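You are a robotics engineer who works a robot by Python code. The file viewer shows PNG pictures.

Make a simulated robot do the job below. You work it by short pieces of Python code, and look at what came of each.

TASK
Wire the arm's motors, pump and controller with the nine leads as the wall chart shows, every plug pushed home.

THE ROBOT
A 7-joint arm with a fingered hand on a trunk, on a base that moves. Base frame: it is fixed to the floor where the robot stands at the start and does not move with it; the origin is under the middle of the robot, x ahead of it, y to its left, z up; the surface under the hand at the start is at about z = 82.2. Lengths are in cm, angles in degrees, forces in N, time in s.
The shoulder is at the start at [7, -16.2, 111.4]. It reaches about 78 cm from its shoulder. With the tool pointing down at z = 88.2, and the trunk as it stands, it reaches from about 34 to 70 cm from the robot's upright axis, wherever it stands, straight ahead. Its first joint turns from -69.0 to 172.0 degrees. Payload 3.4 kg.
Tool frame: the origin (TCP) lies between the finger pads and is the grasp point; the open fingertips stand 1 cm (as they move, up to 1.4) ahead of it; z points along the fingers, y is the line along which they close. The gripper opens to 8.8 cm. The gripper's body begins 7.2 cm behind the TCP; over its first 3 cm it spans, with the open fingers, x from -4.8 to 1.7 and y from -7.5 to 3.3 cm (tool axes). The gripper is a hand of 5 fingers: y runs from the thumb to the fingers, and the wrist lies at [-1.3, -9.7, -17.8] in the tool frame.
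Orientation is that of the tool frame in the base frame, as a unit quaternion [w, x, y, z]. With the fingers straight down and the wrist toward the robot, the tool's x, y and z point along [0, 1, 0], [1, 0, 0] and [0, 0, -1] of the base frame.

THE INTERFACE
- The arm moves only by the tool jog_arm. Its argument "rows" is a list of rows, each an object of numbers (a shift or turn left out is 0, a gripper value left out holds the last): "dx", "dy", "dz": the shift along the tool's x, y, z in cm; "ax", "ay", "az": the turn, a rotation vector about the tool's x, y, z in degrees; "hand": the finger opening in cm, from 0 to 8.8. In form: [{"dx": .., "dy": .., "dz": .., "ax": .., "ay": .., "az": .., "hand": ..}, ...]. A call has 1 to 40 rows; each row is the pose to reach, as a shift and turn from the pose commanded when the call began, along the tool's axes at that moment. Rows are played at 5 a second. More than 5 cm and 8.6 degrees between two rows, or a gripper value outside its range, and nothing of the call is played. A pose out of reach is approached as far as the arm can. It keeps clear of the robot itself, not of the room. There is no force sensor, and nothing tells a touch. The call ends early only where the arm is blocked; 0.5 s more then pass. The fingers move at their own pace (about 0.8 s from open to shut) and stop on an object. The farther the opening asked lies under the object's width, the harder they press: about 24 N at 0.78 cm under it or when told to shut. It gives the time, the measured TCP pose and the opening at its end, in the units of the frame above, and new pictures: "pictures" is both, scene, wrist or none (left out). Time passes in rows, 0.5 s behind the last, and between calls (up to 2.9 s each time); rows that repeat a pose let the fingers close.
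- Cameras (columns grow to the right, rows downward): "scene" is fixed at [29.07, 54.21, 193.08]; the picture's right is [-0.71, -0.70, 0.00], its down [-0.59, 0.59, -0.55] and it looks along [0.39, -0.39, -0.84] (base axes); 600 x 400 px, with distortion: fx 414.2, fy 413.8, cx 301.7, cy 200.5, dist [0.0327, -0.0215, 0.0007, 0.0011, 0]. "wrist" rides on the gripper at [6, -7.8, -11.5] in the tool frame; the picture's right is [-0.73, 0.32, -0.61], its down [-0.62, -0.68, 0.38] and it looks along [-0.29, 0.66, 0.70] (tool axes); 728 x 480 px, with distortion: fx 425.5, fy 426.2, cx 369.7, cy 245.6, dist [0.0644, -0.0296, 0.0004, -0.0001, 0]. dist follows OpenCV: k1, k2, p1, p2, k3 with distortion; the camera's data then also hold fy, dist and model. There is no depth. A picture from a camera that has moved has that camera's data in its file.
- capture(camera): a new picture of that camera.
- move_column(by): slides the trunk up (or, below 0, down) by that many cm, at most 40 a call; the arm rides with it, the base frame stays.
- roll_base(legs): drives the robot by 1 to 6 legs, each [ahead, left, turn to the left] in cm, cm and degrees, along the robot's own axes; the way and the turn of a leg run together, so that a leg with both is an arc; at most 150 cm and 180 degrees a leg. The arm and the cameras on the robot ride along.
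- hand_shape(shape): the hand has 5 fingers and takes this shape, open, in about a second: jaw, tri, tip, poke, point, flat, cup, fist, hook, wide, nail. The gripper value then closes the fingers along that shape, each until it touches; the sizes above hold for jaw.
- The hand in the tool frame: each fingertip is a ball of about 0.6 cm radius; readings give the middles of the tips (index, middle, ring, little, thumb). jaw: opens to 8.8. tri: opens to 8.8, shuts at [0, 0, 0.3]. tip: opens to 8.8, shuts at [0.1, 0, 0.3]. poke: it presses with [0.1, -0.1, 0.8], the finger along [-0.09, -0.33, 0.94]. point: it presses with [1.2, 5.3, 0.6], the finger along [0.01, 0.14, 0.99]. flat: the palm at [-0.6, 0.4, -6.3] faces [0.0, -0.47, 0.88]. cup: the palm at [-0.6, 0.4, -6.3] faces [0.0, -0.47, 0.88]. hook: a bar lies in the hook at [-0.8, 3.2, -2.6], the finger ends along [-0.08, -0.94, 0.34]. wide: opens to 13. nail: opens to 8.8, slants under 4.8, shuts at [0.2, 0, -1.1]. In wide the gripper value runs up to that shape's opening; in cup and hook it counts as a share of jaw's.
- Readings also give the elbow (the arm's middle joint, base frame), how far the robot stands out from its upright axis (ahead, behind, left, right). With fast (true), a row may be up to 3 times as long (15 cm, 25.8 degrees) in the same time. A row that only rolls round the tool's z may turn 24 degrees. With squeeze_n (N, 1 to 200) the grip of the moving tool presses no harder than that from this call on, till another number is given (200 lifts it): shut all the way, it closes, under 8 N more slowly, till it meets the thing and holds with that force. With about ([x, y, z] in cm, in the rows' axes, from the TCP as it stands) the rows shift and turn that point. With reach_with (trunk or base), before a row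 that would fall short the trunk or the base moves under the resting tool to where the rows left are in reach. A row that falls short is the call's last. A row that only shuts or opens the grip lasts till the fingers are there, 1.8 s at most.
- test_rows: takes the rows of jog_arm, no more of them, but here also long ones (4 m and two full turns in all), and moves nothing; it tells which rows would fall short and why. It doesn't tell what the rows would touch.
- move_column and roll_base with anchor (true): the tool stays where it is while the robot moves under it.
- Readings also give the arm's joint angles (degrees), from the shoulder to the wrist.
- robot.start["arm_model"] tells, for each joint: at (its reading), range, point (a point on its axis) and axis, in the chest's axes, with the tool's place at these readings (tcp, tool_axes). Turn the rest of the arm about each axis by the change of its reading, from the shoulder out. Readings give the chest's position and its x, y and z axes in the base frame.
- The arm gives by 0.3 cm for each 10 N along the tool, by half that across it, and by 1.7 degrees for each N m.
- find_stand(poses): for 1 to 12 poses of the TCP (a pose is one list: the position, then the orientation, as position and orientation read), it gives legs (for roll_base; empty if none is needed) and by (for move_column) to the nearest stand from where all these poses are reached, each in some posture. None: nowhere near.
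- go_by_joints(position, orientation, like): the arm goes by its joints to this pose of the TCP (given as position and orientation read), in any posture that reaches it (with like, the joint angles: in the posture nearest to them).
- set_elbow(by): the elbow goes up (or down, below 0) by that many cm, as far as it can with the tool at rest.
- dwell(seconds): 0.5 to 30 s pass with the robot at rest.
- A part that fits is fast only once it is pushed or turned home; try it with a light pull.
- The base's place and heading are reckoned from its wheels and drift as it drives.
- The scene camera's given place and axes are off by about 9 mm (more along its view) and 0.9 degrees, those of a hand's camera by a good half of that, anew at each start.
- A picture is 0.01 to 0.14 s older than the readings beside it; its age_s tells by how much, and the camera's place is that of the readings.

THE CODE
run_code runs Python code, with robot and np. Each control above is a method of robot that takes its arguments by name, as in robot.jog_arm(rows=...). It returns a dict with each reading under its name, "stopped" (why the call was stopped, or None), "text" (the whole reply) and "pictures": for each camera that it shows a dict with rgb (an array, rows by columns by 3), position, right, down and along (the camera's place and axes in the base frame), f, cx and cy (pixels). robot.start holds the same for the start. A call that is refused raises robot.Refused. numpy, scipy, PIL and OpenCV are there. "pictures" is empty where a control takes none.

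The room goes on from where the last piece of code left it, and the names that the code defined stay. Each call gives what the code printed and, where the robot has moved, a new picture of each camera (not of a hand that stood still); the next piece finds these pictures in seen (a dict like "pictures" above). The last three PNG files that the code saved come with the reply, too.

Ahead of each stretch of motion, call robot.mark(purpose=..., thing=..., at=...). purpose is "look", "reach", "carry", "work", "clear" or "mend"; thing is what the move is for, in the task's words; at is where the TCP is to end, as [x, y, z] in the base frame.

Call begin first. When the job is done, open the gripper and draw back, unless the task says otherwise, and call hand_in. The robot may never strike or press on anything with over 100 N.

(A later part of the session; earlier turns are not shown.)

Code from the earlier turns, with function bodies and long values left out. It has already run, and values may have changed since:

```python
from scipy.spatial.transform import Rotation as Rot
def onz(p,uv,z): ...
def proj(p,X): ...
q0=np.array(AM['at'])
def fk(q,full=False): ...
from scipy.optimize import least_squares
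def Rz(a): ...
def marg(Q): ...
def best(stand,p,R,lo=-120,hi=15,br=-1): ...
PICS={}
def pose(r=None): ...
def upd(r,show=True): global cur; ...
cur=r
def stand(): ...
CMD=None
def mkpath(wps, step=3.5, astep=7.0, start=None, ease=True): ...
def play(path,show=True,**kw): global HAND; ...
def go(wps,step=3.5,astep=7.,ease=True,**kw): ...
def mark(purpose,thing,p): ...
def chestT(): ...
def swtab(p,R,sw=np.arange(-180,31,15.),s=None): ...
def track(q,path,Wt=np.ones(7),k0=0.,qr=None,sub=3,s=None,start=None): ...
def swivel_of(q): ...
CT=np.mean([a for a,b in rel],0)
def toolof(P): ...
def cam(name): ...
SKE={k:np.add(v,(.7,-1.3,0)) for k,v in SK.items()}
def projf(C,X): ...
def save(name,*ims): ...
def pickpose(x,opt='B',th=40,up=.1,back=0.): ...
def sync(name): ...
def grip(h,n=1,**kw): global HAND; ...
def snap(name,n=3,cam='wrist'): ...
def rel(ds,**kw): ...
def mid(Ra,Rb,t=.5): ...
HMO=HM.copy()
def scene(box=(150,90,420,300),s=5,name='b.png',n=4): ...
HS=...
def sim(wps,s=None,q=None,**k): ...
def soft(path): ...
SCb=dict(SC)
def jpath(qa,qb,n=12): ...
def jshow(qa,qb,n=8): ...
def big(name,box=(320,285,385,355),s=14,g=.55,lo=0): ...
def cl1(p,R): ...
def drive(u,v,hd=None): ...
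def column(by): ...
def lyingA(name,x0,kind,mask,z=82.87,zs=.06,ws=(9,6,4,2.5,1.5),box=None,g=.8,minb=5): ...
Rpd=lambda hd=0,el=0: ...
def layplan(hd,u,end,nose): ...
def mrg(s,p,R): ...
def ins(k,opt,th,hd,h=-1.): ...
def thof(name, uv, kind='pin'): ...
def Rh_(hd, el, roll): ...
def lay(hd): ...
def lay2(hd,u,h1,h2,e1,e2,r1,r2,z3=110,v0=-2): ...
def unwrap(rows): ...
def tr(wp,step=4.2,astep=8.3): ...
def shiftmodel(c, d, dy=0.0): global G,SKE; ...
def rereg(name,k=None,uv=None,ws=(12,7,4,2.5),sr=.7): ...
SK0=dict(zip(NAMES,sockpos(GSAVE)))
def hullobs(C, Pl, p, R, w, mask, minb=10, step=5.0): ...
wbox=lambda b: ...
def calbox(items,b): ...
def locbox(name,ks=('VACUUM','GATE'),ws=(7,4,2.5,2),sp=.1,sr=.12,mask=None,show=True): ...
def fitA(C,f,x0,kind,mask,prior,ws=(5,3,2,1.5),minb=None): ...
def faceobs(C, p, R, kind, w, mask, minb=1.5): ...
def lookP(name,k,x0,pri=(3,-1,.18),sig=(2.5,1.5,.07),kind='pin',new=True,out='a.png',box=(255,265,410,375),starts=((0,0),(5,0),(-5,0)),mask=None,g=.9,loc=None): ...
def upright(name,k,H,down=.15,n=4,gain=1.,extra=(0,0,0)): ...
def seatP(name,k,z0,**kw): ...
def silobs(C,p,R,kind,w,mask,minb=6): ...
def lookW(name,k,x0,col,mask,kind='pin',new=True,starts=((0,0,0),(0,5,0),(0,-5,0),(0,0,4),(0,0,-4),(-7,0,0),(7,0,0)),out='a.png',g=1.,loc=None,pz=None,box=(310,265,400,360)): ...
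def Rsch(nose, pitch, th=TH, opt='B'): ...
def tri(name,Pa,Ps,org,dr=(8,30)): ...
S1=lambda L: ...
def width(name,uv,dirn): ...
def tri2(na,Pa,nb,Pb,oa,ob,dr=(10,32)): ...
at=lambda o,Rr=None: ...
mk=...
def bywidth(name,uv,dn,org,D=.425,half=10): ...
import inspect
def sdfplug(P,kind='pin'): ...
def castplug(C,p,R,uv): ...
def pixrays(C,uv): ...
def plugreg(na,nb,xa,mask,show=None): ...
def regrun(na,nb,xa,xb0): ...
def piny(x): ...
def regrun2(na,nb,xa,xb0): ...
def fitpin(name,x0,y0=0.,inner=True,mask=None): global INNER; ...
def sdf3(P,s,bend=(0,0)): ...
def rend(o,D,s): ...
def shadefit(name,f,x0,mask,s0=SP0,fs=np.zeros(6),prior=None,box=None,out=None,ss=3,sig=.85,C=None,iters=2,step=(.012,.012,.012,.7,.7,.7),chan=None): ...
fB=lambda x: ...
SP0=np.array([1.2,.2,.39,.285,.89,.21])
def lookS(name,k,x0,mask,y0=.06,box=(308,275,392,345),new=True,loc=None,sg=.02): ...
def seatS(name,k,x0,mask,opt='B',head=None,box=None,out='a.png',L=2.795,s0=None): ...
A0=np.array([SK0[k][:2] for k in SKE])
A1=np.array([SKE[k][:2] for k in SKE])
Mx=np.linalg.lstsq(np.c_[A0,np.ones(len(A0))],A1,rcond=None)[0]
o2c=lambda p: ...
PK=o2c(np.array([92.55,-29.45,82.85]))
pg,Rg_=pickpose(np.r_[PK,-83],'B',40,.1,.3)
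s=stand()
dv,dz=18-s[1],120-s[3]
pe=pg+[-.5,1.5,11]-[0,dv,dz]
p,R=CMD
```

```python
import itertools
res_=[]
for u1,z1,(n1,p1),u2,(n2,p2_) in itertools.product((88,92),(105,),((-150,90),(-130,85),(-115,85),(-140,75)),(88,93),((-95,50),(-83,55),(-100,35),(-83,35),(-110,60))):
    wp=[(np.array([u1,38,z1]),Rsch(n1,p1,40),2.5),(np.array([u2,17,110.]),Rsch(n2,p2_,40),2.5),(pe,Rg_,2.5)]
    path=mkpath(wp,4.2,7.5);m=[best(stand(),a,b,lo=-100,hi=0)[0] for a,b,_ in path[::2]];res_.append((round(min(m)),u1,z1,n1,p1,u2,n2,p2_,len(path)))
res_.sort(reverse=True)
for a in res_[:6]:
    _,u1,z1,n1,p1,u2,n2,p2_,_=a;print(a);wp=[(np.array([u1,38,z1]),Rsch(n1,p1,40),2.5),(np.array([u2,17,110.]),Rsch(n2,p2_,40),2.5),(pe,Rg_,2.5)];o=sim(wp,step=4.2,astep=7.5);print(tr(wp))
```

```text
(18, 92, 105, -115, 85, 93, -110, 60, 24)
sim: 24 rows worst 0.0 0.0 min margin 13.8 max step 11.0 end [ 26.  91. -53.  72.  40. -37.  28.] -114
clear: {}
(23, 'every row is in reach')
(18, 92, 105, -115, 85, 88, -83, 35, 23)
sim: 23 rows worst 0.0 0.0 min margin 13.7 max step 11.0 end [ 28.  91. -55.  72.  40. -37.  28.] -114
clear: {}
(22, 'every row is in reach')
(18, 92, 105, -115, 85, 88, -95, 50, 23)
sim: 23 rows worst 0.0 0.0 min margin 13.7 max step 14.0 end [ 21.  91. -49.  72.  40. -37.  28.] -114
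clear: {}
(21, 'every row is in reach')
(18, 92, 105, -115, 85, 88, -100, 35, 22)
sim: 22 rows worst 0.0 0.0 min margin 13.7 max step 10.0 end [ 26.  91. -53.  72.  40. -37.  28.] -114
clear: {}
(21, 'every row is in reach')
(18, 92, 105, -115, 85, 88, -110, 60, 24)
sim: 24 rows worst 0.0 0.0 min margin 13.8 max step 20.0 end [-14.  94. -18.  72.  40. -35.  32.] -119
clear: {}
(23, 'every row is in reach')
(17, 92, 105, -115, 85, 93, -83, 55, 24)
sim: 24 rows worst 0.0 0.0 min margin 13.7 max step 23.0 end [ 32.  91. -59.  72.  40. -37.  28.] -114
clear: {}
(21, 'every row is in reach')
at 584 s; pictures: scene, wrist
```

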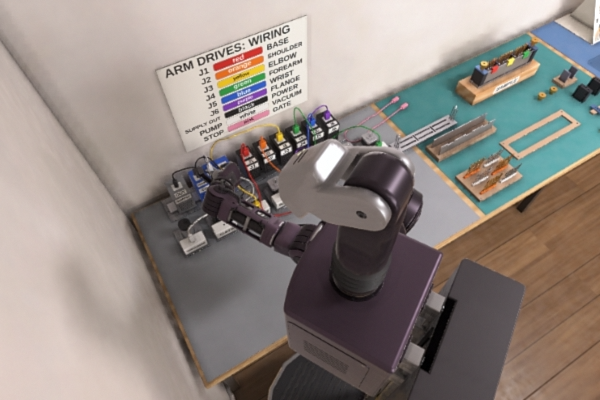

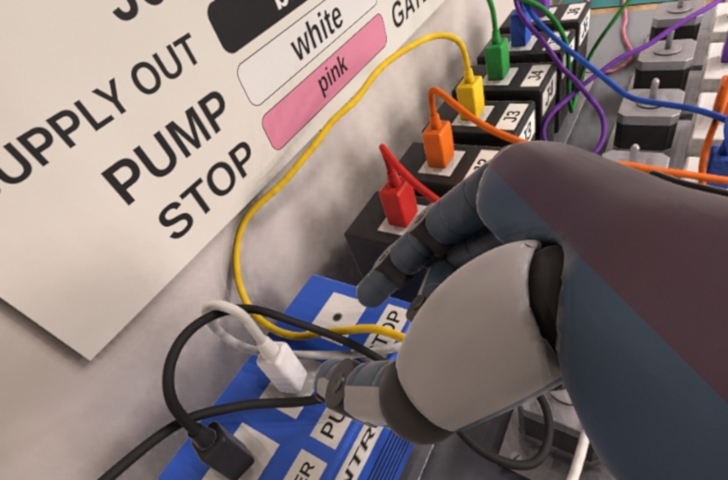

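```python
swtab(pe,Rg_,sw=np.arange(-90,16,15.))
print('grasp');swtab(pg,Rg_,sw=np.arange(-90,16,15.),s=(27.2,18,28.1,120))
m,qb,sw=best(stand(),pe,Rg_,lo=-45,hi=-35);print(qb,sw)
jshow(np.array(cur['joint angles']),qb,10)
```

```text
-90.0 ez 129 [-21.  78.  14.  73.  35. -46.  10.] 35 [-145.   46. -170.] 2
-75.0 ez 125 [-13.  70.  19.  73.  31. -51.  -1.] 30 [-149.   51.  179.] -7
-60.0 ez 122 [ -5.  63.  25.  73.  25. -56. -11.] 25 [-155.   56.  169.] 3
-45.0 ez 119 [  2.  55.  31.  73.  19. -59. -22.] 22 [-161.   59.  158.] 3
-30.0 ez 117 [  9.  49.  38.  73.  13. -62. -32.] 19 [-167.   62.  148.] -3
-15.0 ez 115 [ 17.  42.  45.  73.   6. -64. -43.] 17 [-174.   64.  137.] -10
0.0 ez 115 [ 25.  37.  52.  73.  -1. -64. -54.] 17 [179.  64. 126.] -15
15.0 ez 115 [ 33.  32.  60.  73.  -8. -63. -64.] 18 [172.  63. 116.] -8
grasp
-90.0 ez 123 [  8.  67. -19.  50.  28. -30.  11.] 48 [-152.   30. -169.] 3
-75.0 ez 121 [  5.  62.  -2.  50.  25. -33.  -1.] 48 [-155.   33.  179.] -7
-60.0 ez 119 [  6.  56.  11.  50.  20. -35. -12.] 46 [-160.   35.  168.] 4
-45.0 ez 117 [  9.  50.  22.  50.  16. -37. -23.] 44 [-164.   37.  157.] -0
-30.0 ez 116 [ 13.  45.  33.  50.  11. -39. -34.] 42 [-169.   39.  146.] -5
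-15.0 ez 115 [ 18.  41.  44.  50.   6. -40. -44.] 41 [-174.   40.  136.] -10
0.0 ez 115 [ 24.  37.  54.  50.   0. -40. -55.] 41 [-180.   40.  125.] -16
15.0 ez 115 [ 30.  34.  64.  50.  -5. -40. -65.] 41 [175.  40. 115.] -11
[  1.77  55.3   31.08  72.56  19.28 -59.28 -21.86] -45.0
[92.1 43.2 97.3] z [ 0.8   0.18 -0.58] y [ 0.18 -0.98 -0.06]
[92.4 37.5 94.6] z [ 0.67  0.13 -0.73] y [ 0.26 -0.96  0.06]
[92.3 31.9 92.7] z [ 0.53  0.08 -0.85] y [ 0.37 -0.92  0.15]
[92.1 26.2 91.9] z [ 0.39  0.01 -0.92] y [ 0.49 -0.85  0.2 ]
[91.7 20.7 91.9] z [ 0.26 -0.07 -0.96] y [ 0.61 -0.76  0.22]
[91.4 15.5 92.9] z [ 0.15 -0.15 -0.98] y [ 0.73 -0.65  0.21]
[91.1 10.6 94.8] z [ 0.07 -0.24 -0.97] y [ 0.83 -0.52  0.19]
[91.   6.  97.4] z [ 0.02 -0.33 -0.94] y [ 0.91 -0.38  0.15]
[ 91.1   2.  100.8] z [-0.   -0.44 -0.9 ] y [ 0.97 -0.22  0.11]
[ 91.5  -1.6 104.9] z [ 0.02 -0.54 -0.84] y [ 1.   -0.05  0.06]
[ 92.   -4.5 109.6] z [ 0.08 -0.64 -0.77] y [ 0.99  0.12 -0.  ]
clear: {'drives': (2.6, 'thb2', 7)}
at 584 s; pictures: none, as the robot has not moved
```

```python
o=jpath(np.array(cur['joint angles']),qb,10)
def raised(o,zs,du=0.,lag=0): return [(np.array([a[0]+du*np.sin(np.pi*i/10),a[1],max(a[2],zs[i])]),o[max(0,i-(lag if i<10 else 0))][1],2.5) for i,(a,b,q) in enumerate(o)][1:]
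for du in(0,-4):
  for lag in(0,1):
    wp=raised(o,[0,103,106.5,107.5,108,108.5,109,109,109,109.3,109.5],du,lag);wp[0]=(np.array([89.5,41,103.]),wp[0][1],2.5);print(du,lag);oo=sim(wp,step=4.2,astep=7.5);print(tr(wp),[round(float(best(stand(),a,b,lo=-100,hi=0)[0])) for a,b,_ in wp])
```

```text
0 0
sim: 20 rows worst 0.0 0.0 min margin 0.0 max step 13.0 end [ -1.  58.  29.  73.  21. -58. -18.] -50
clear: {}
(18, 'every row is in reach') [0, -1, -3, -2, 4, 10, 17, 24, 31, 37]
0 1
sim: 22 rows worst 0.0 0.0 min margin 0.0 max step 13.0 end [ -5.  62.  25.  73.  25. -56. -12.] -59
clear: {}
(20, 'every row is in reach') [6, 4, 1, -1, 4, 10, 16, 23, 30, 37]
-4 0
sim: 20 rows worst 0.0 0.0 min margin 0.0 max step 14.0 end [  5.  52.  34.  73.  16. -61. -27.] -38
clear: {}
(18, 'every row is in reach') [0, -3, -6, -6, 0, 6, 14, 20, 28, 37]
-4 1
sim: 21 rows worst 0.0 0.0 min margin 0.0 max step 14.0 end [  1.  56.  31.  73.  20. -59. -21.] -46
clear: {}
(20, 'every row is in reach') [6, 2, -2, -4, 0, 6, 12, 19, 26, 37]
at 584 s; pictures: scene, wrist
```

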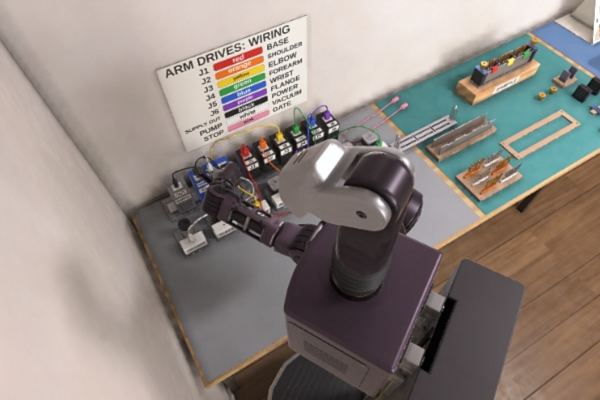

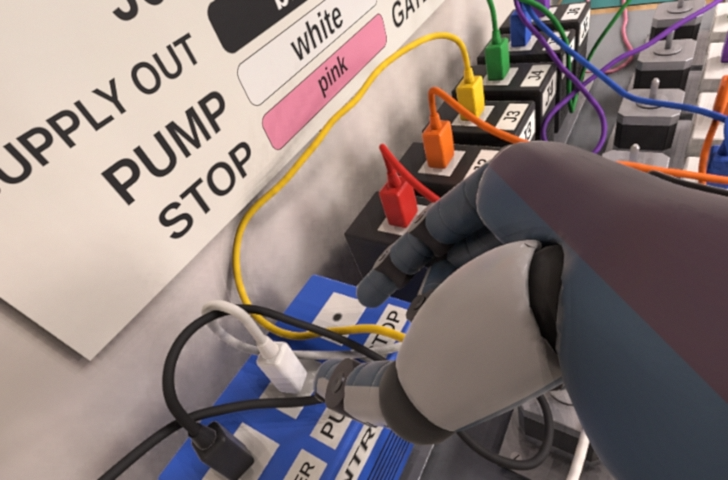

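```python
def bentpath(qa,qb,zs,umax=93,n=10,s=None,w=(1,1,1,1,1,2.2,1),umin=-99):
    c,A=chestT() if s is None else (np.array([s[0],s[1],s[3]]),Rz(s[2]));out=[]
    for i in range(1,n+1):
        ql=qa+(qb-qa)*i/n
        def res(q):
            p,R=fk(q)[:2];p=c+A@p;return np.r_[(q-ql)*np.array(w),30*max(0,zs[i]-p[2]),30*max(0,p[0]-umax),30*max(0,umin-p[0])]
        q=least_squares(res,ql).x;p,R=fk(q)[:2];out.append((c+A@p,A@R,q))
    return out
o=bentpath(np.array(cur['joint angles']),qb,[0,102,106,107.5,108,108.5,109,109,109,109.3,109.5],umax=92.5)
for a,b,q in o: print(a.round(1),b[:,2].round(2),q.round(),round(marg(q)))
wp=[(a,b,2.5) for a,b,q in o];wp[-1]=(pe,Rg_,2.5);oo=sim(wp,step=4.2,astep=7.5);print(tr(wp))
```

```text
[ 92.5  46.9 102. ] [ 0.75  0.3  -0.59] [ 20.   0.  -2.  85. -48. -67. 122.] 14
[ 92.5  50.3 106. ] [ 0.67  0.41 -0.61] [ 22.   1.  -4.  92. -40. -66. 106.] 15
[ 92.6   5.3 107.5] [ 0.55 -0.4  -0.73] [  8.  31.  24.  85. -42. -67.  89.] 14
[ 92.5   1.1 108. ] [ 0.4  -0.44 -0.8 ] [  8.  37.  25.  81. -33. -66.  73.] 15
[ 92.5  -1.2 108.5] [ 0.27 -0.47 -0.84] [  7.  42.  26.  79. -24. -65.  57.] 16
[ 92.5  -2.5 109. ] [ 0.17 -0.49 -0.85] [  7.  46.  27.  77. -15. -64.  41.] 17
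[ 92.5  -3.  109. ] [ 0.11 -0.51 -0.85] [  6.  48.  28.  76.  -6. -62.  25.] 19
[ 92.5  -3.1 109. ] [ 0.07 -0.54 -0.84] [  5.  51.  29.  75.   3. -61.  10.] 20
[ 92.5  -3.4 109.3] [ 0.07 -0.58 -0.81] [  4.  53.  30.  74.  11. -60.  -6.] 21
[ 92.   -4.5 109.6] [ 0.08 -0.64 -0.77] [  2.  55.  31.  73.  19. -59. -22.] 22
sim: 30 rows worst 0.0 0.0 min margin 0.0 max step 7.0 end [  5.  92. -33.  72.  40. -36.  29.] -115
clear: {}
(29, 'every row is in reach')
at 584 s; pictures: scene, wrist
```

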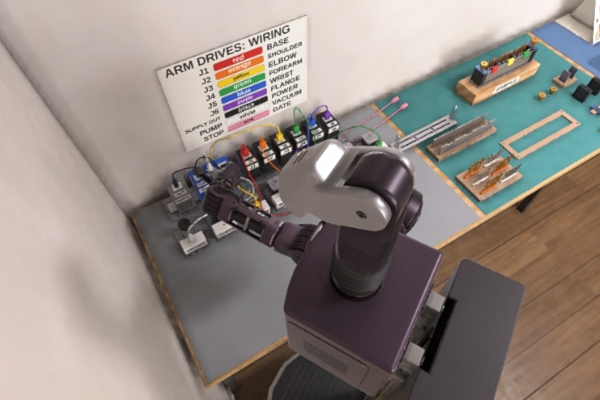

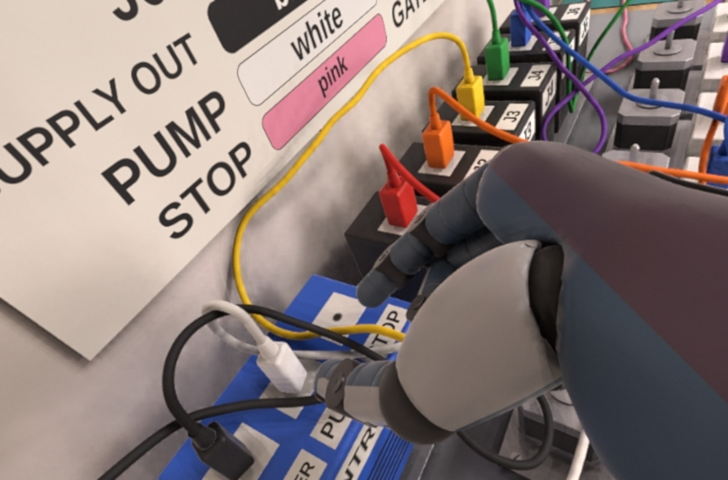

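```python
import io,contextlib
def qsim(wp,s=None,q=None,start=None,step=4.2,astep=7.5):
    path=mkpath(wp,step,astep,start=start);o=track(cur['joint angles'] if q is None else q,path,k0=.05,qr=q0,s=s)
    return dict(n=len(path),err=max(a[1] for a in o),m=min(marg(a[0]) for a in o),jump=np.abs(np.diff([a[0] for a in o],axis=0)).max(),q=o[-1][0],sw=swivel_of(o[-1][0]),o=o,path=path)
res_=[]
for u1,(n1,p1),u2,v2,(n2,p2_) in itertools.product((90,93),((-150,90),(-130,85),(-135,95),(-165,90)),(92,),(17,8),((-95,50),(-110,60),(-120,50),(-140,60))):
    wp=[(np.array([u1,38,105.5]),Rsch(n1,p1,40),2.5),(np.array([u2,v2,109.5]),Rsch(n2,p2_,40),2.5),(pe,Rg_,2.5)];r=qsim(wp);res_.append((round(r['m']),round(r['sw']),round(r['jump']),r['n'],u1,n1,p1,u2,v2,n2,p2_))
res_.sort(reverse=True)
for a in res_[:25]: print(a)
```

```text
(14, -86, 31, 22, 93, -135, 95, 92, 8, -95, 50)
(14, -86, 24, 24, 93, -135, 95, 92, 8, -110, 60)
(14, -88, 18, 22, 93, -135, 95, 92, 17, -110, 60)
(14, -89, 14, 23, 93, -135, 95, 92, 8, -120, 50)
(14, -90, 9, 26, 93, -135, 95, 92, 8, -140, 60)
(14, -114, 15, 22, 93, -135, 95, 92, 17, -95, 50)
(14, -114, 9, 22, 93, -135, 95, 92, 17, -120, 50)
(13, -86, 28, 22, 90, -135, 95, 92, 8, -95, 50)
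(13, -86, 22, 24, 90, -135, 95, 92, 8, -110, 60)
(13, -88, 16, 22, 90, -135, 95, 92, 17, -110, 60)
(13, -90, 14, 23, 90, -135, 95, 92, 8, -120, 50)
(13, -90, 9, 26, 90, -135, 95, 92, 8, -140, 60)
(13, -114, 16, 22, 90, -135, 95, 92, 17, -95, 50)
(13, -114, 10, 22, 90, -135, 95, 92, 17, -120, 50)
(12, -85, 24, 22, 93, -130, 85, 92, 8, -95, 50)
(12, -85, 20, 24, 93, -130, 85, 92, 8, -110, 60)
(12, -87, 14, 22, 93, -130, 85, 92, 17, -110, 60)
(12, -89, 11, 24, 93, -130, 85, 92, 8, -120, 50)
(12, -89, 9, 27, 93, -130, 85, 92, 8, -140, 60)
(12, -114, 14, 22, 93, -130, 85, 92, 17, -95, 50)
(12, -114, 10, 22, 93, -130, 85, 92, 17, -120, 50)
(10, -86, 24, 22, 90, -130, 85, 92, 8, -95, 50)
(10, -88, 14, 22, 90, -130, 85, 92, 17, -110, 60)
(10, -114, 15, 22, 90, -130, 85, 92, 17, -95, 50)
(10, -115, 10, 22, 90, -130, 85, 92, 17, -120, 50)
at 584 s; pictures: none, as the robot has not moved
```

```python
wp=[(np.array([90.5,42.3,101.5]),mid(CMD[1],Rsch(-135,95,40),.35),2.5),(np.array([90,36,106.]),Rsch(-135,95,40),2.5),(np.array([92,8,109.5]),Rsch(-120,50,40),2.5),(pe,Rg_,2.5)]
oo=sim(wp,step=4.2,astep=7.5);t=tr(wp,4.2,7.5);print(t)
if t[1].startswith('every'):
    mark('reach','pink lead plug',pg)
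    ok=go(wp,step=4.2,astep=7.5)
    if ok: snap('q0',n=3)
```

```text
sim: 22 rows worst 0.0 0.0 min margin 11.2 max step 14.0 end [-21.  78.  14.  72.  35. -46.  10.] -90
clear: {}
(22, 'every row is in reach')
Traceback (most recent call last):
  File "code468", line 5, in <module>
    ok=go(wp,step=4.2,astep=7.5)
  File "code14", line 43, in go
    def go(wps,step=3.5,astep=7.,ease=True,**kw): return play(mkpath(wps,step,astep,ease=ease),**kw)
                                                         ~~~~^^^^^^^^^^^^^^^^^^^^^^^^^^^^^^^^^^^^^^^
  File "code14", line 36, in play
    r=upd(robot.jog_arm(rows=torows(seg,hand=ch),**kw),show)
          ~~~~~~~~~~~~~^^^^^^^^^^^^^^^^^^^^^^^^^^^^^^^
Refused: row 9 steps farther than a row can; nothing moved
at 584 s; pictures: scene, wrist
```

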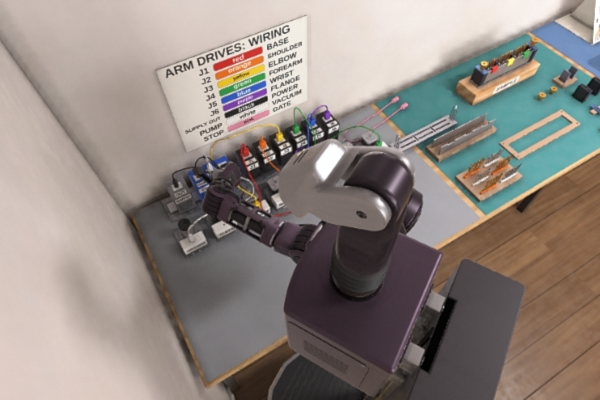

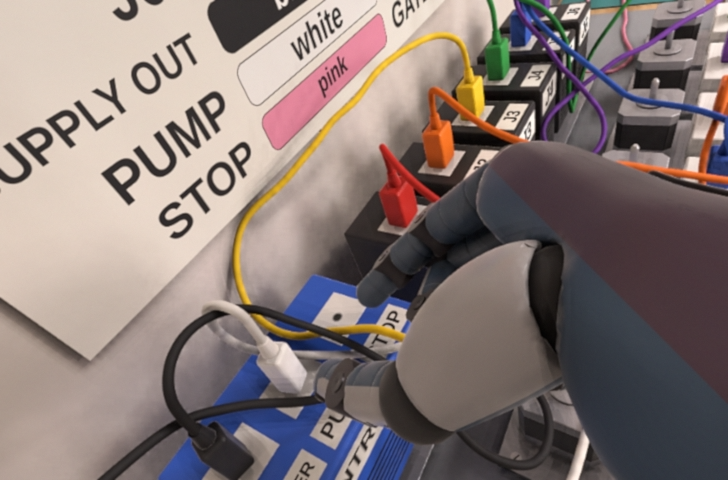

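```python
mark('reach','pink lead plug',pg)
ok=go(wp,step=3.5,astep=7.2)
snap('q0',n=3);print(stand(),swivel_of(np.array(cur['joint angles'])))
```

```text
t 589.3 p [ 92.23  -4.46 109.32] w 2.38 q [-30.1, 82.6, 15.9, 73.7, 36.5, -43.7, 16.8] stop None
  err [ 0.05 -0.14 -0.24] [-0.15  0.24 -0.04]
(np.float64(27.259719550867697), np.float64(41.437019559906105), 28.1, np.float64(135.25)) -98.59369461019551
at 589 s; pictures: scene, wrist
```

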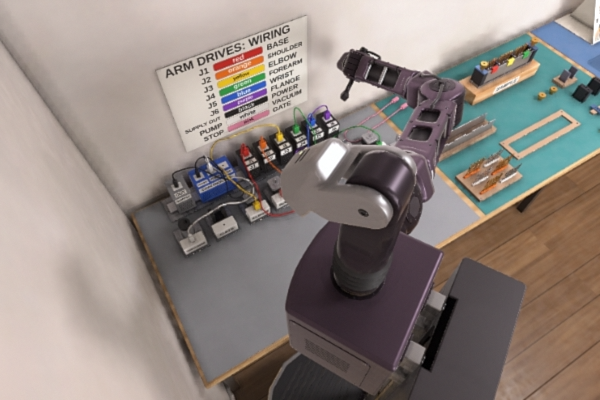

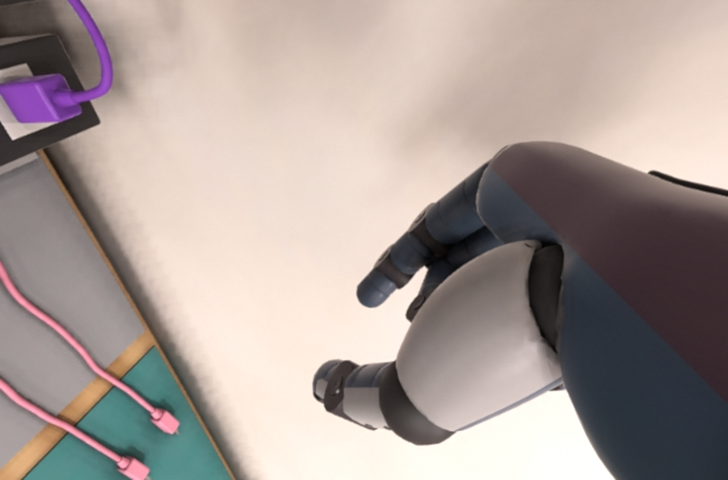

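```python
scene((150,110,340,270),6,'a.png')
print(cur['elbow'] if 'elbow' in cur else cur.keys())
C=cam('q0');print(onz(C,(133,468),82.85),onz(C,(166,421),82.85))
r=drive(27.2,18)
column(120-stand()[3]);CURST=5
snap('q1',n=4);save('b.png',PICS['q1']['rgb'])
```

```text
[55.16, -9.83, 131.1]
[ 93.1  -30.14  82.85] [ 97.52 -29.71  82.85]
t 591.8 p [ 92.21 -27.86 109.48] w 2.38 q [-30.2, 82.4, 16.3, 73.8, 36.4, -43.9, 16.7] stop None
  stand [ 27.38  18.25  27.8  135.22] err [ 0.15 -0.01 -0.08]
t 594.2 p [ 92.27 -27.94  94.22] w 2.38 q [-31.9, 82.9, 17.9, 73.9, 37.0, -43.9, 16.6] stop None
  stand [ 27.48  18.12  27.8  119.76] err [ 0.21 -0.09  0.12]
at 594 s; pictures: scene, wrist, a.png, b.png
```

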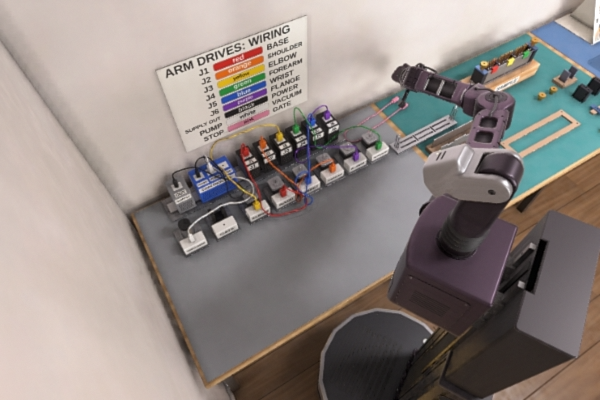

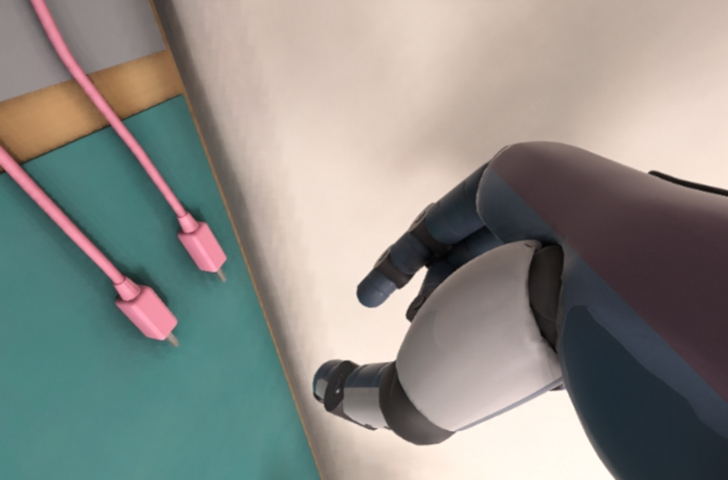

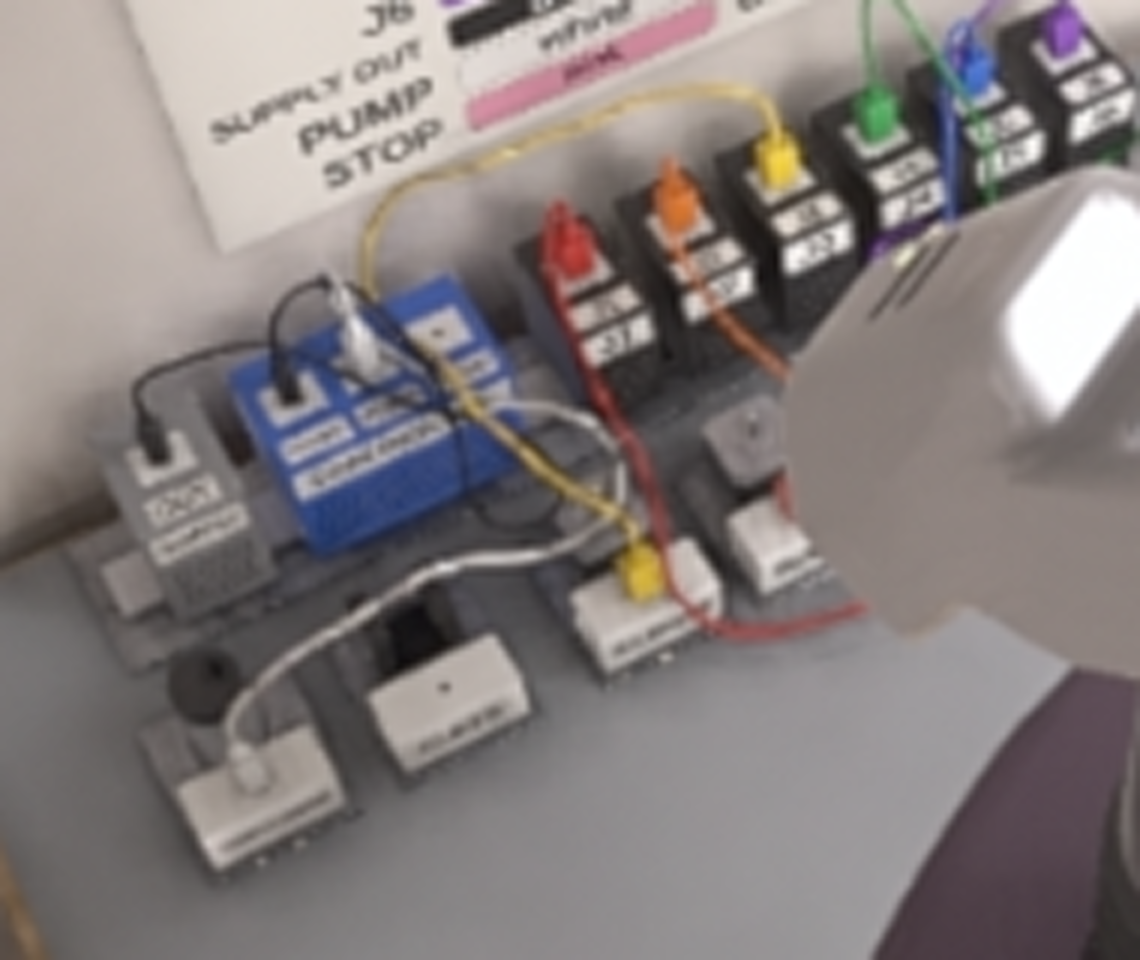

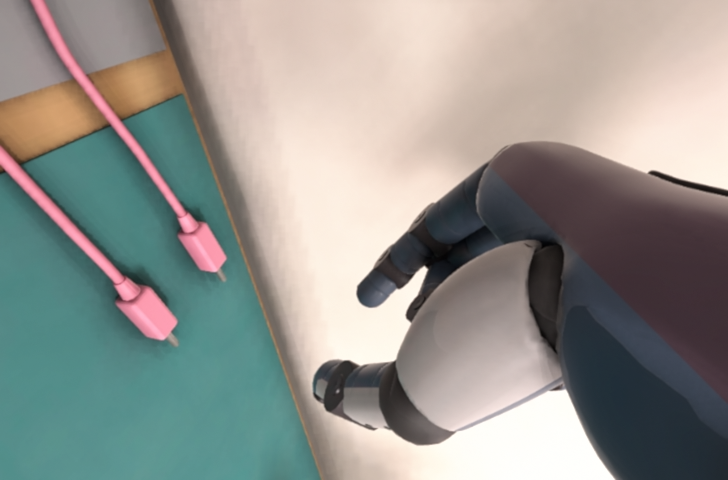

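```python
C=cam('q1');X=onz(C,(147,313),82.87);print(X,onz(C,(203,248),82.87))
NOM=np.zeros((480,728),bool)
xp=lyingA('q1',np.r_[X,-83],'pin',NOM,zs=.3,ws=(5,4,2.5,1.5))
```

```text
[ 92.75 -30.18  82.87] [ 97.14 -29.64  82.87]
q1 lying [ 92.8  -30.16  82.88 -81.82] (118, 28, 0.1) [0.03 0.05 0.05 0.21]
at 594 s; pictures: a.png
```

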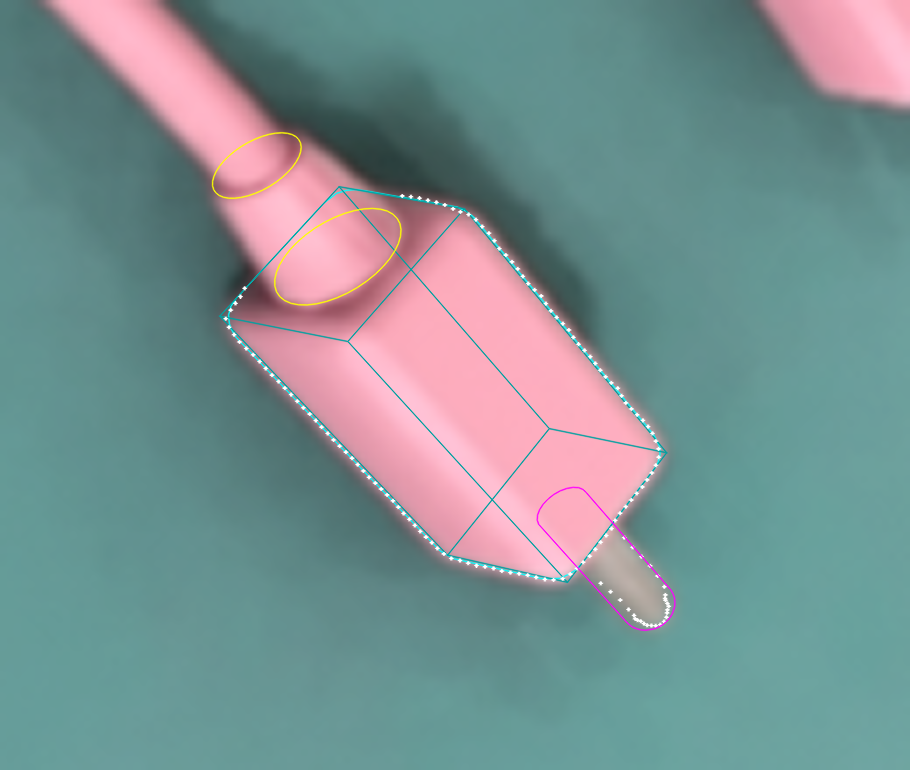

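```python
sync('q1');pg,Rg_=pickpose(xp,'B',40,.1,.3);mark('reach','pink lead plug',pg)
wp=[(pg+[0,.3,3.],Rg_,2.5)];oo=sim(wp+[(pg,Rg_,2.5)])
r=play(soft(mkpath(wp,2.6,6)))
snap('q2',n=5);save('b.png',PICS['q2']['rgb'])
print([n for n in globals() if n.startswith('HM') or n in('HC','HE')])
xp2=lyingA('q2',xp,'pin',HMO,zs=.3,ws=(5,4,2.5,1.5))
```

```text
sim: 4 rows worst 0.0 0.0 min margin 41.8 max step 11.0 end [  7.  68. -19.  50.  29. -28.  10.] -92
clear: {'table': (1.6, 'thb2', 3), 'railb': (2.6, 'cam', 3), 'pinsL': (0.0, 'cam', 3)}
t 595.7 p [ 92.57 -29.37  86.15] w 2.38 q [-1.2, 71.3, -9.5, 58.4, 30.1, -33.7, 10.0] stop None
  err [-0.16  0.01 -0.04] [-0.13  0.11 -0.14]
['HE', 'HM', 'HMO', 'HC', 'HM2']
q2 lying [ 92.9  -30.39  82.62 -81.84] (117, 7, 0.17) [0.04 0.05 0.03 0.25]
at 596 s; pictures: scene, wrist, b.png, a.png
```

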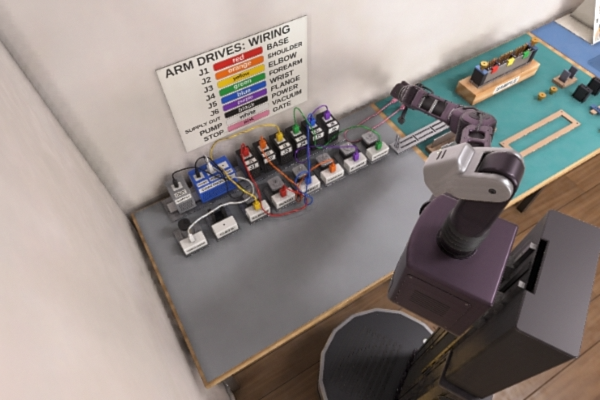

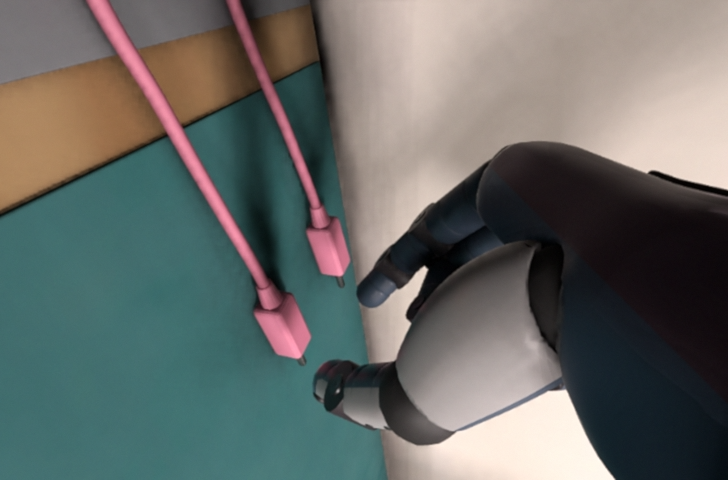

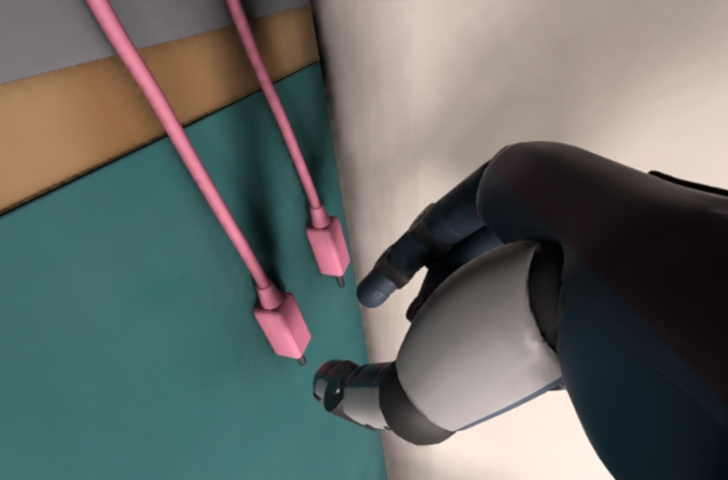

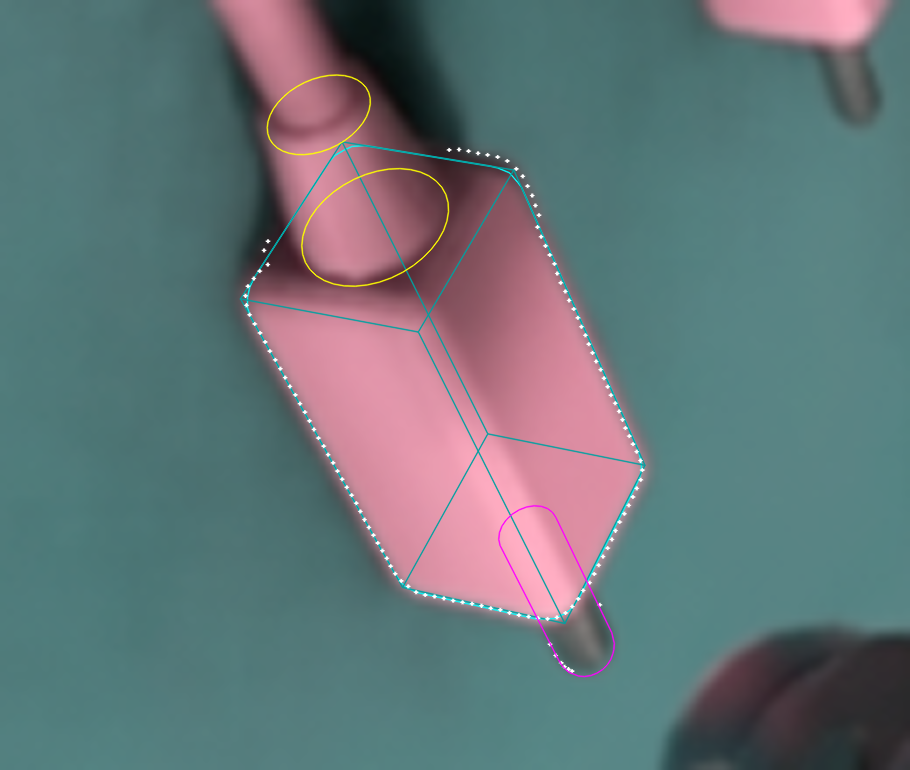

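```python
print(HS)
im=scene((370,80,450,165),12,'a.png',n=8)
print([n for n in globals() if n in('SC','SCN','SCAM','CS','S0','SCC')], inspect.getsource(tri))
print(tri([('q1',projf(cam('q1'),xp[None,:3])[0]),('q2',projf(cam('q2'),xp2[None,:3])[0])]) if False else '')
Ca,Cb=cam('q1'),cam('q2');da=xp[:3]-Ca['position'];db=xp2[:3]-Cb['position'];tt=np.linalg.lstsq(np.c_[da,-db],Cb['position']-Ca['position'],rcond=None)[0];print(Ca['position']+tt[0]*da,Cb['position']+tt[1]*db,Cb['position'])
```

```text
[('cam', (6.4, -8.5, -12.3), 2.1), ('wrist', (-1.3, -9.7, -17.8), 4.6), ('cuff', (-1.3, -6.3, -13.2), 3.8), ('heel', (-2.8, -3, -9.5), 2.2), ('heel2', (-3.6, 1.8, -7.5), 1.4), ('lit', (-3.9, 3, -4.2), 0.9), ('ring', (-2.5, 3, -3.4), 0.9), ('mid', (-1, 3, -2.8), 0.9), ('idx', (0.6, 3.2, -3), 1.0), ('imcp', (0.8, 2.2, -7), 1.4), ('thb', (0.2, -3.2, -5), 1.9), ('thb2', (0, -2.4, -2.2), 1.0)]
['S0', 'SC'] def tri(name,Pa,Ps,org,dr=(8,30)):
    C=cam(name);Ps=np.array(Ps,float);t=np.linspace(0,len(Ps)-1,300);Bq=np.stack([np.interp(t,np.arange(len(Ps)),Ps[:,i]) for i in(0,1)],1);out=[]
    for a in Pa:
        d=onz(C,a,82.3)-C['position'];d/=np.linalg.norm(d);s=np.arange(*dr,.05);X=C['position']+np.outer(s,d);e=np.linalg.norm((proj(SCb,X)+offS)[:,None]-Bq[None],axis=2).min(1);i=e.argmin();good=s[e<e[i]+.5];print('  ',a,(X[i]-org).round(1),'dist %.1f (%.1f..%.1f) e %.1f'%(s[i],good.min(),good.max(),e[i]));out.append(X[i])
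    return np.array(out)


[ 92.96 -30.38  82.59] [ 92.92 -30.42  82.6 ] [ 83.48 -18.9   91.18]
at 596 s; pictures: a.png
```

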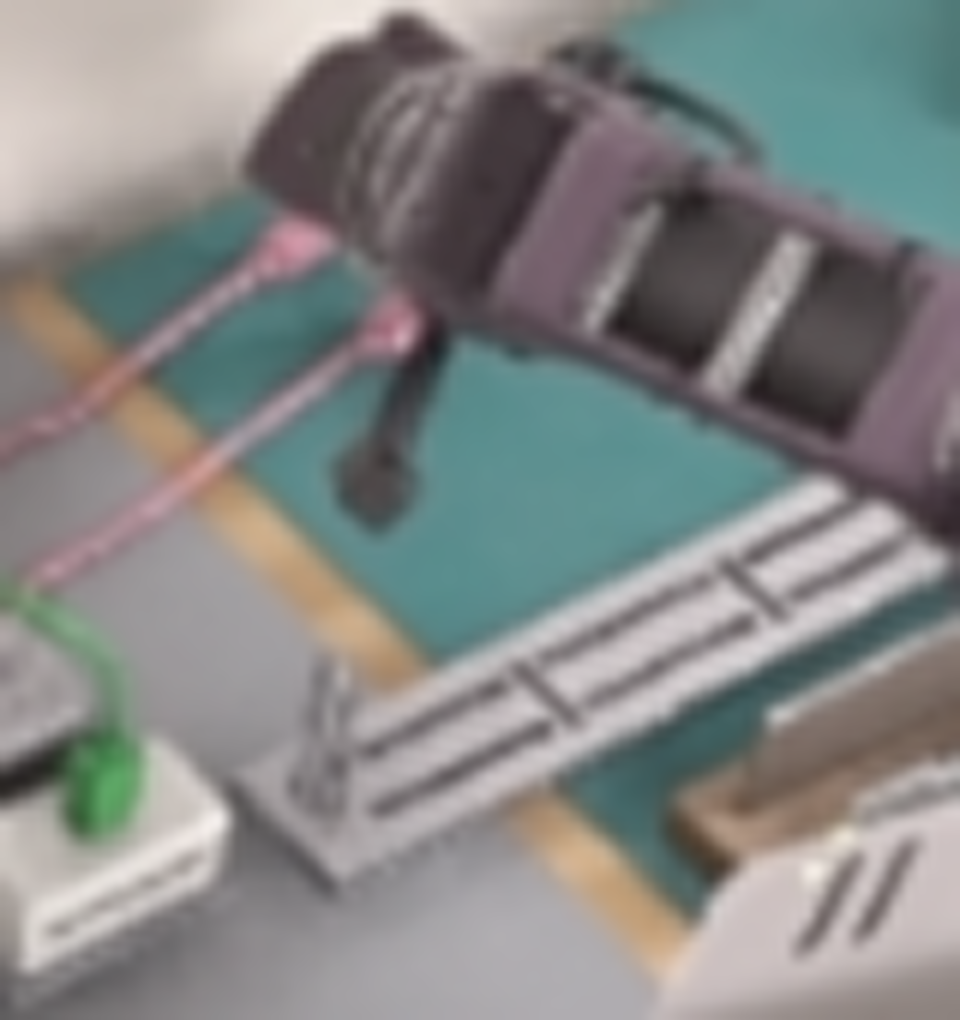

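```python
def scz(uv,z,x0=(80,-15)):
    return np.r_[least_squares(lambda y:proj(SCb,np.array([[y[0],y[1],z]]))[0]-uv,x0).x,z]
p,R=toolof(PICS['q2']);cb=p+R@[6.3,-8.4,-12.2];px=lambda x,y:np.array([370+x/12-.5,80+y/12-.5])
off=px(375,485)-proj(SCb,cb[None])[0];print('camera body',cb,'offset px',off)
for a,z in(((300,785),83.3),((335,800),83.3),((322,665),89.5),((348,675),89.5)): print(scz(px(*a)-off,z))
print('plug',scz(px(385,325)-off,82.6))
```

```text
camera body [ 82.53 -18.02  91.4 ] offset px [-1.35  3.07]
[ 79.78 -15.11  83.3 ]
[ 78.81 -15.6   83.3 ]
[ 79.21 -14.03  89.5 ]
[ 78.55 -14.41  89.5 ]
plug [ 93.57 -29.25  82.6 ]
at 596 s; pictures: none, as the robot has not moved
```

```python
sync('q2');xq=np.r_[92.92,-30.41,82.61,-81.8];pg,Rg_=pickpose(xq,'B',40,.1,.3);mark('reach','pink lead plug',pg)
r=play(soft(mkpath([(pg+[0,0,1.4],Rg_),(pg+[0,0,.5],Rg_),(pg,Rg_)],1.6,6)))
grip(.4,squeeze_n=15);print('shift',pose()[0]-CMD[0])
snap('q2g',n=5);save('a.png',big('q2g',(290,250,420,380),7,.8))
```

```text
t 596.9 p [ 92.89 -29.92  83.11] w 2.37 q [6.6, 65.8, -12.9, 49.1, 28.5, -29.1, 4.5] stop None
  err [0.04 0.02 0.19] [-0.13  0.11 -0.16]
t 597.6 p [ 93.11 -29.79  83.1 ] w 0.74 q [6.5, 65.8, -12.8, 49.1, 28.4, -28.7, 4.7] stop None
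  tips [0.0, 1.44, 0.6] [0.0, -1.07, 0.3]
shift [0.26 0.15 0.18]
at 598 s; pictures: scene, wrist, a.png
```

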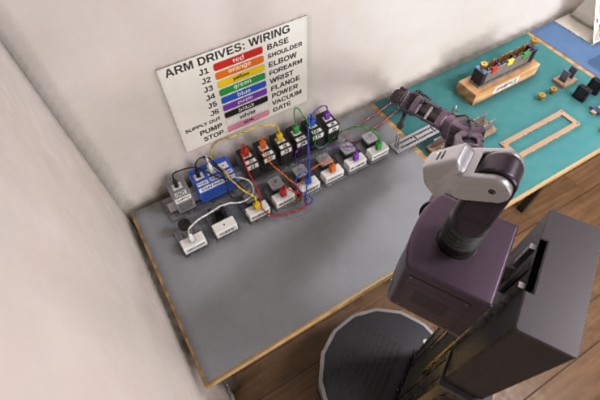

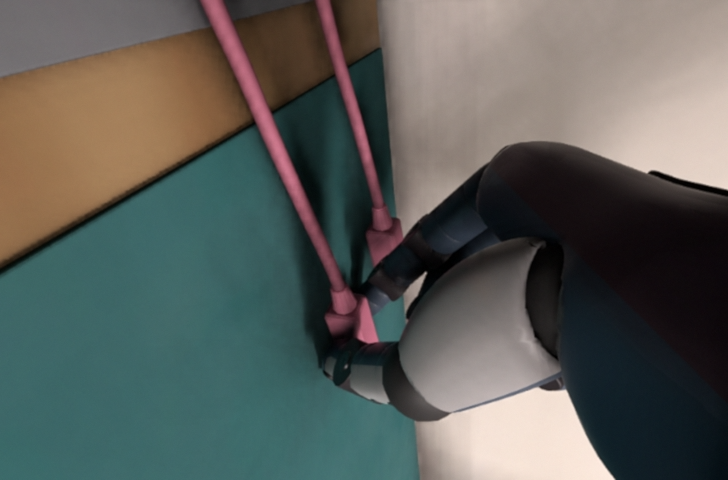

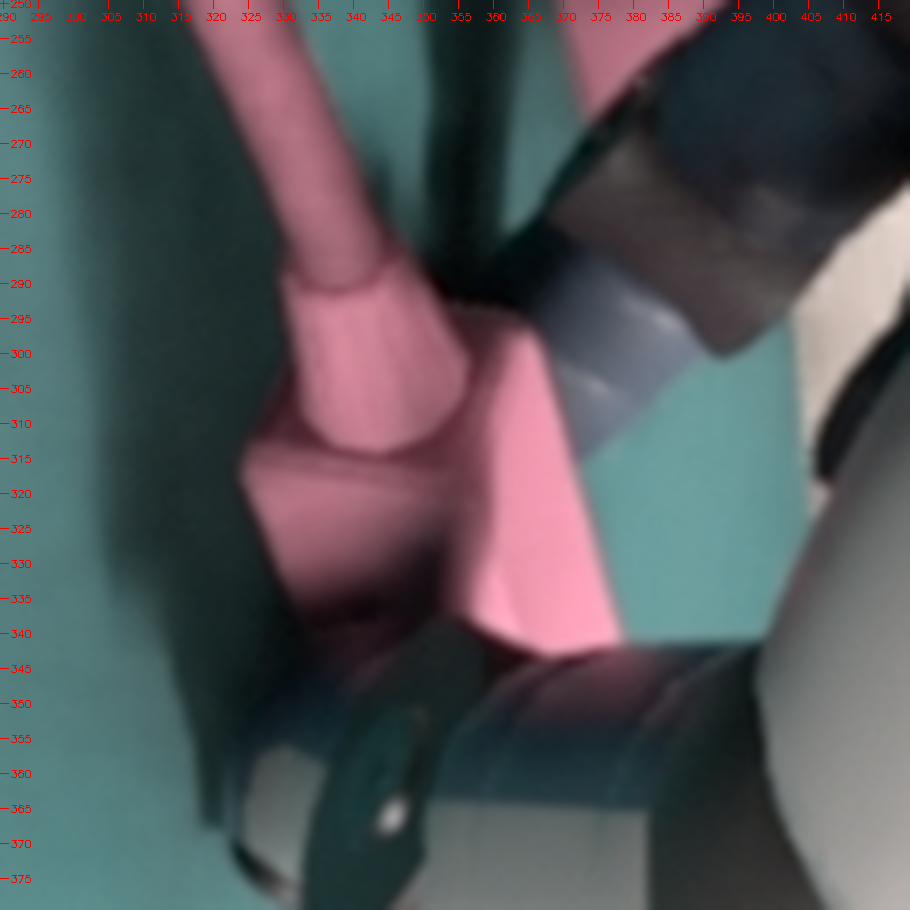

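```python
for i in range(3):
    r=robot.capture(camera='wrist');upd(r,False) if 'fingertips' in r else None
print(PICS['q2g']['tips']);print(r['text'][:900])
TH=40;mq=np.roll(mk,4,0)
O=[];z,s,c,sd=shadefit('q2g',fB,np.array([.3,0,0,8,0,0.]),mq,s0=SP0,box=(310,272,392,348),out=O,iters=3);print(z,c,piny(z));save('a.png',O[0])
p,R=toolof(PICS['q2g']);print('plug',p+R@fB(z)[0],Rot.from_matrix(R@fB(z)[1]).as_euler('ZYX',degrees=True));print(PICS['q2g']['tips']@R.T+p)
```

```text
[[ 0.    1.44  0.6 ]
 [-0.75 -0.26 -4.  ]
 [-2.14 -0.62 -4.77]
 [-3.04 -0.71 -5.16]
 [ 0.   -1.07  0.3 ]]
taken
[ 0.34 -0.02 -0.02  8.3  -0.84 -2.05] 1.0165463598113278 [-0.32 -0.   -0.04]
plug [ 93.11 -30.35  82.91] [-83.89  -0.89   8.52]
[[ 94.53 -30.01  82.68]
 [ 92.49 -27.89  86.67]
 [ 92.21 -28.5   88.15]
 [ 92.18 -28.94  89.03]
 [ 92.02 -30.18  82.9 ]]
at 598 s; pictures: a.png
```

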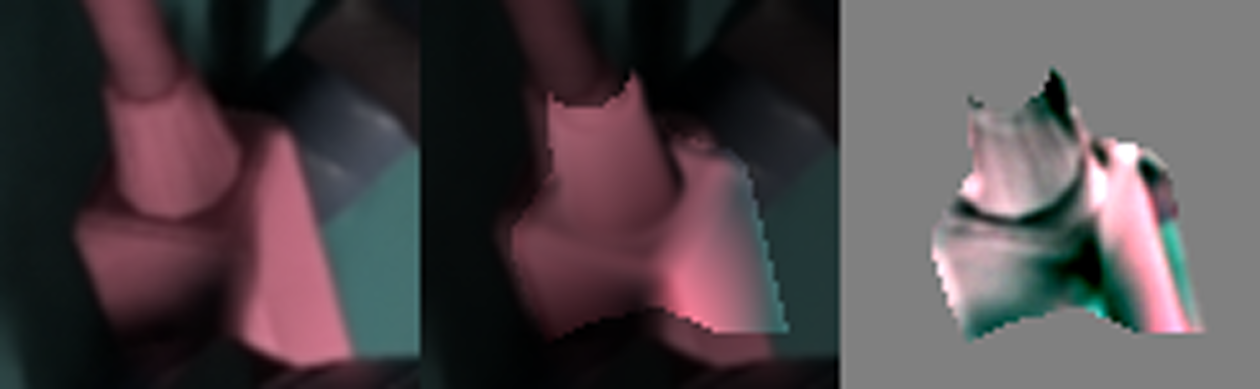

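```python
r=rel([[0,0,.2],[0,0,.32]])
snap('q2h',n=5);print(PICS['q2h']['tips'][[0,4]]);save('b.png',big('q2h',(290,250,420,380),7,.8))
```

```text
t 599.4 p [ 92.91 -29.98  83.42] w 0.6 q [6.0, 66.2, -12.7, 49.8, 28.6, -29.3, 4.9] stop None
  err [ 0.06 -0.04  0.18] [-0.08 -0.   -0.03]
[[-0.02  1.05  0.42]
 [ 0.03 -1.05  0.18]]
at 599 s; pictures: scene, wrist, b.png
```

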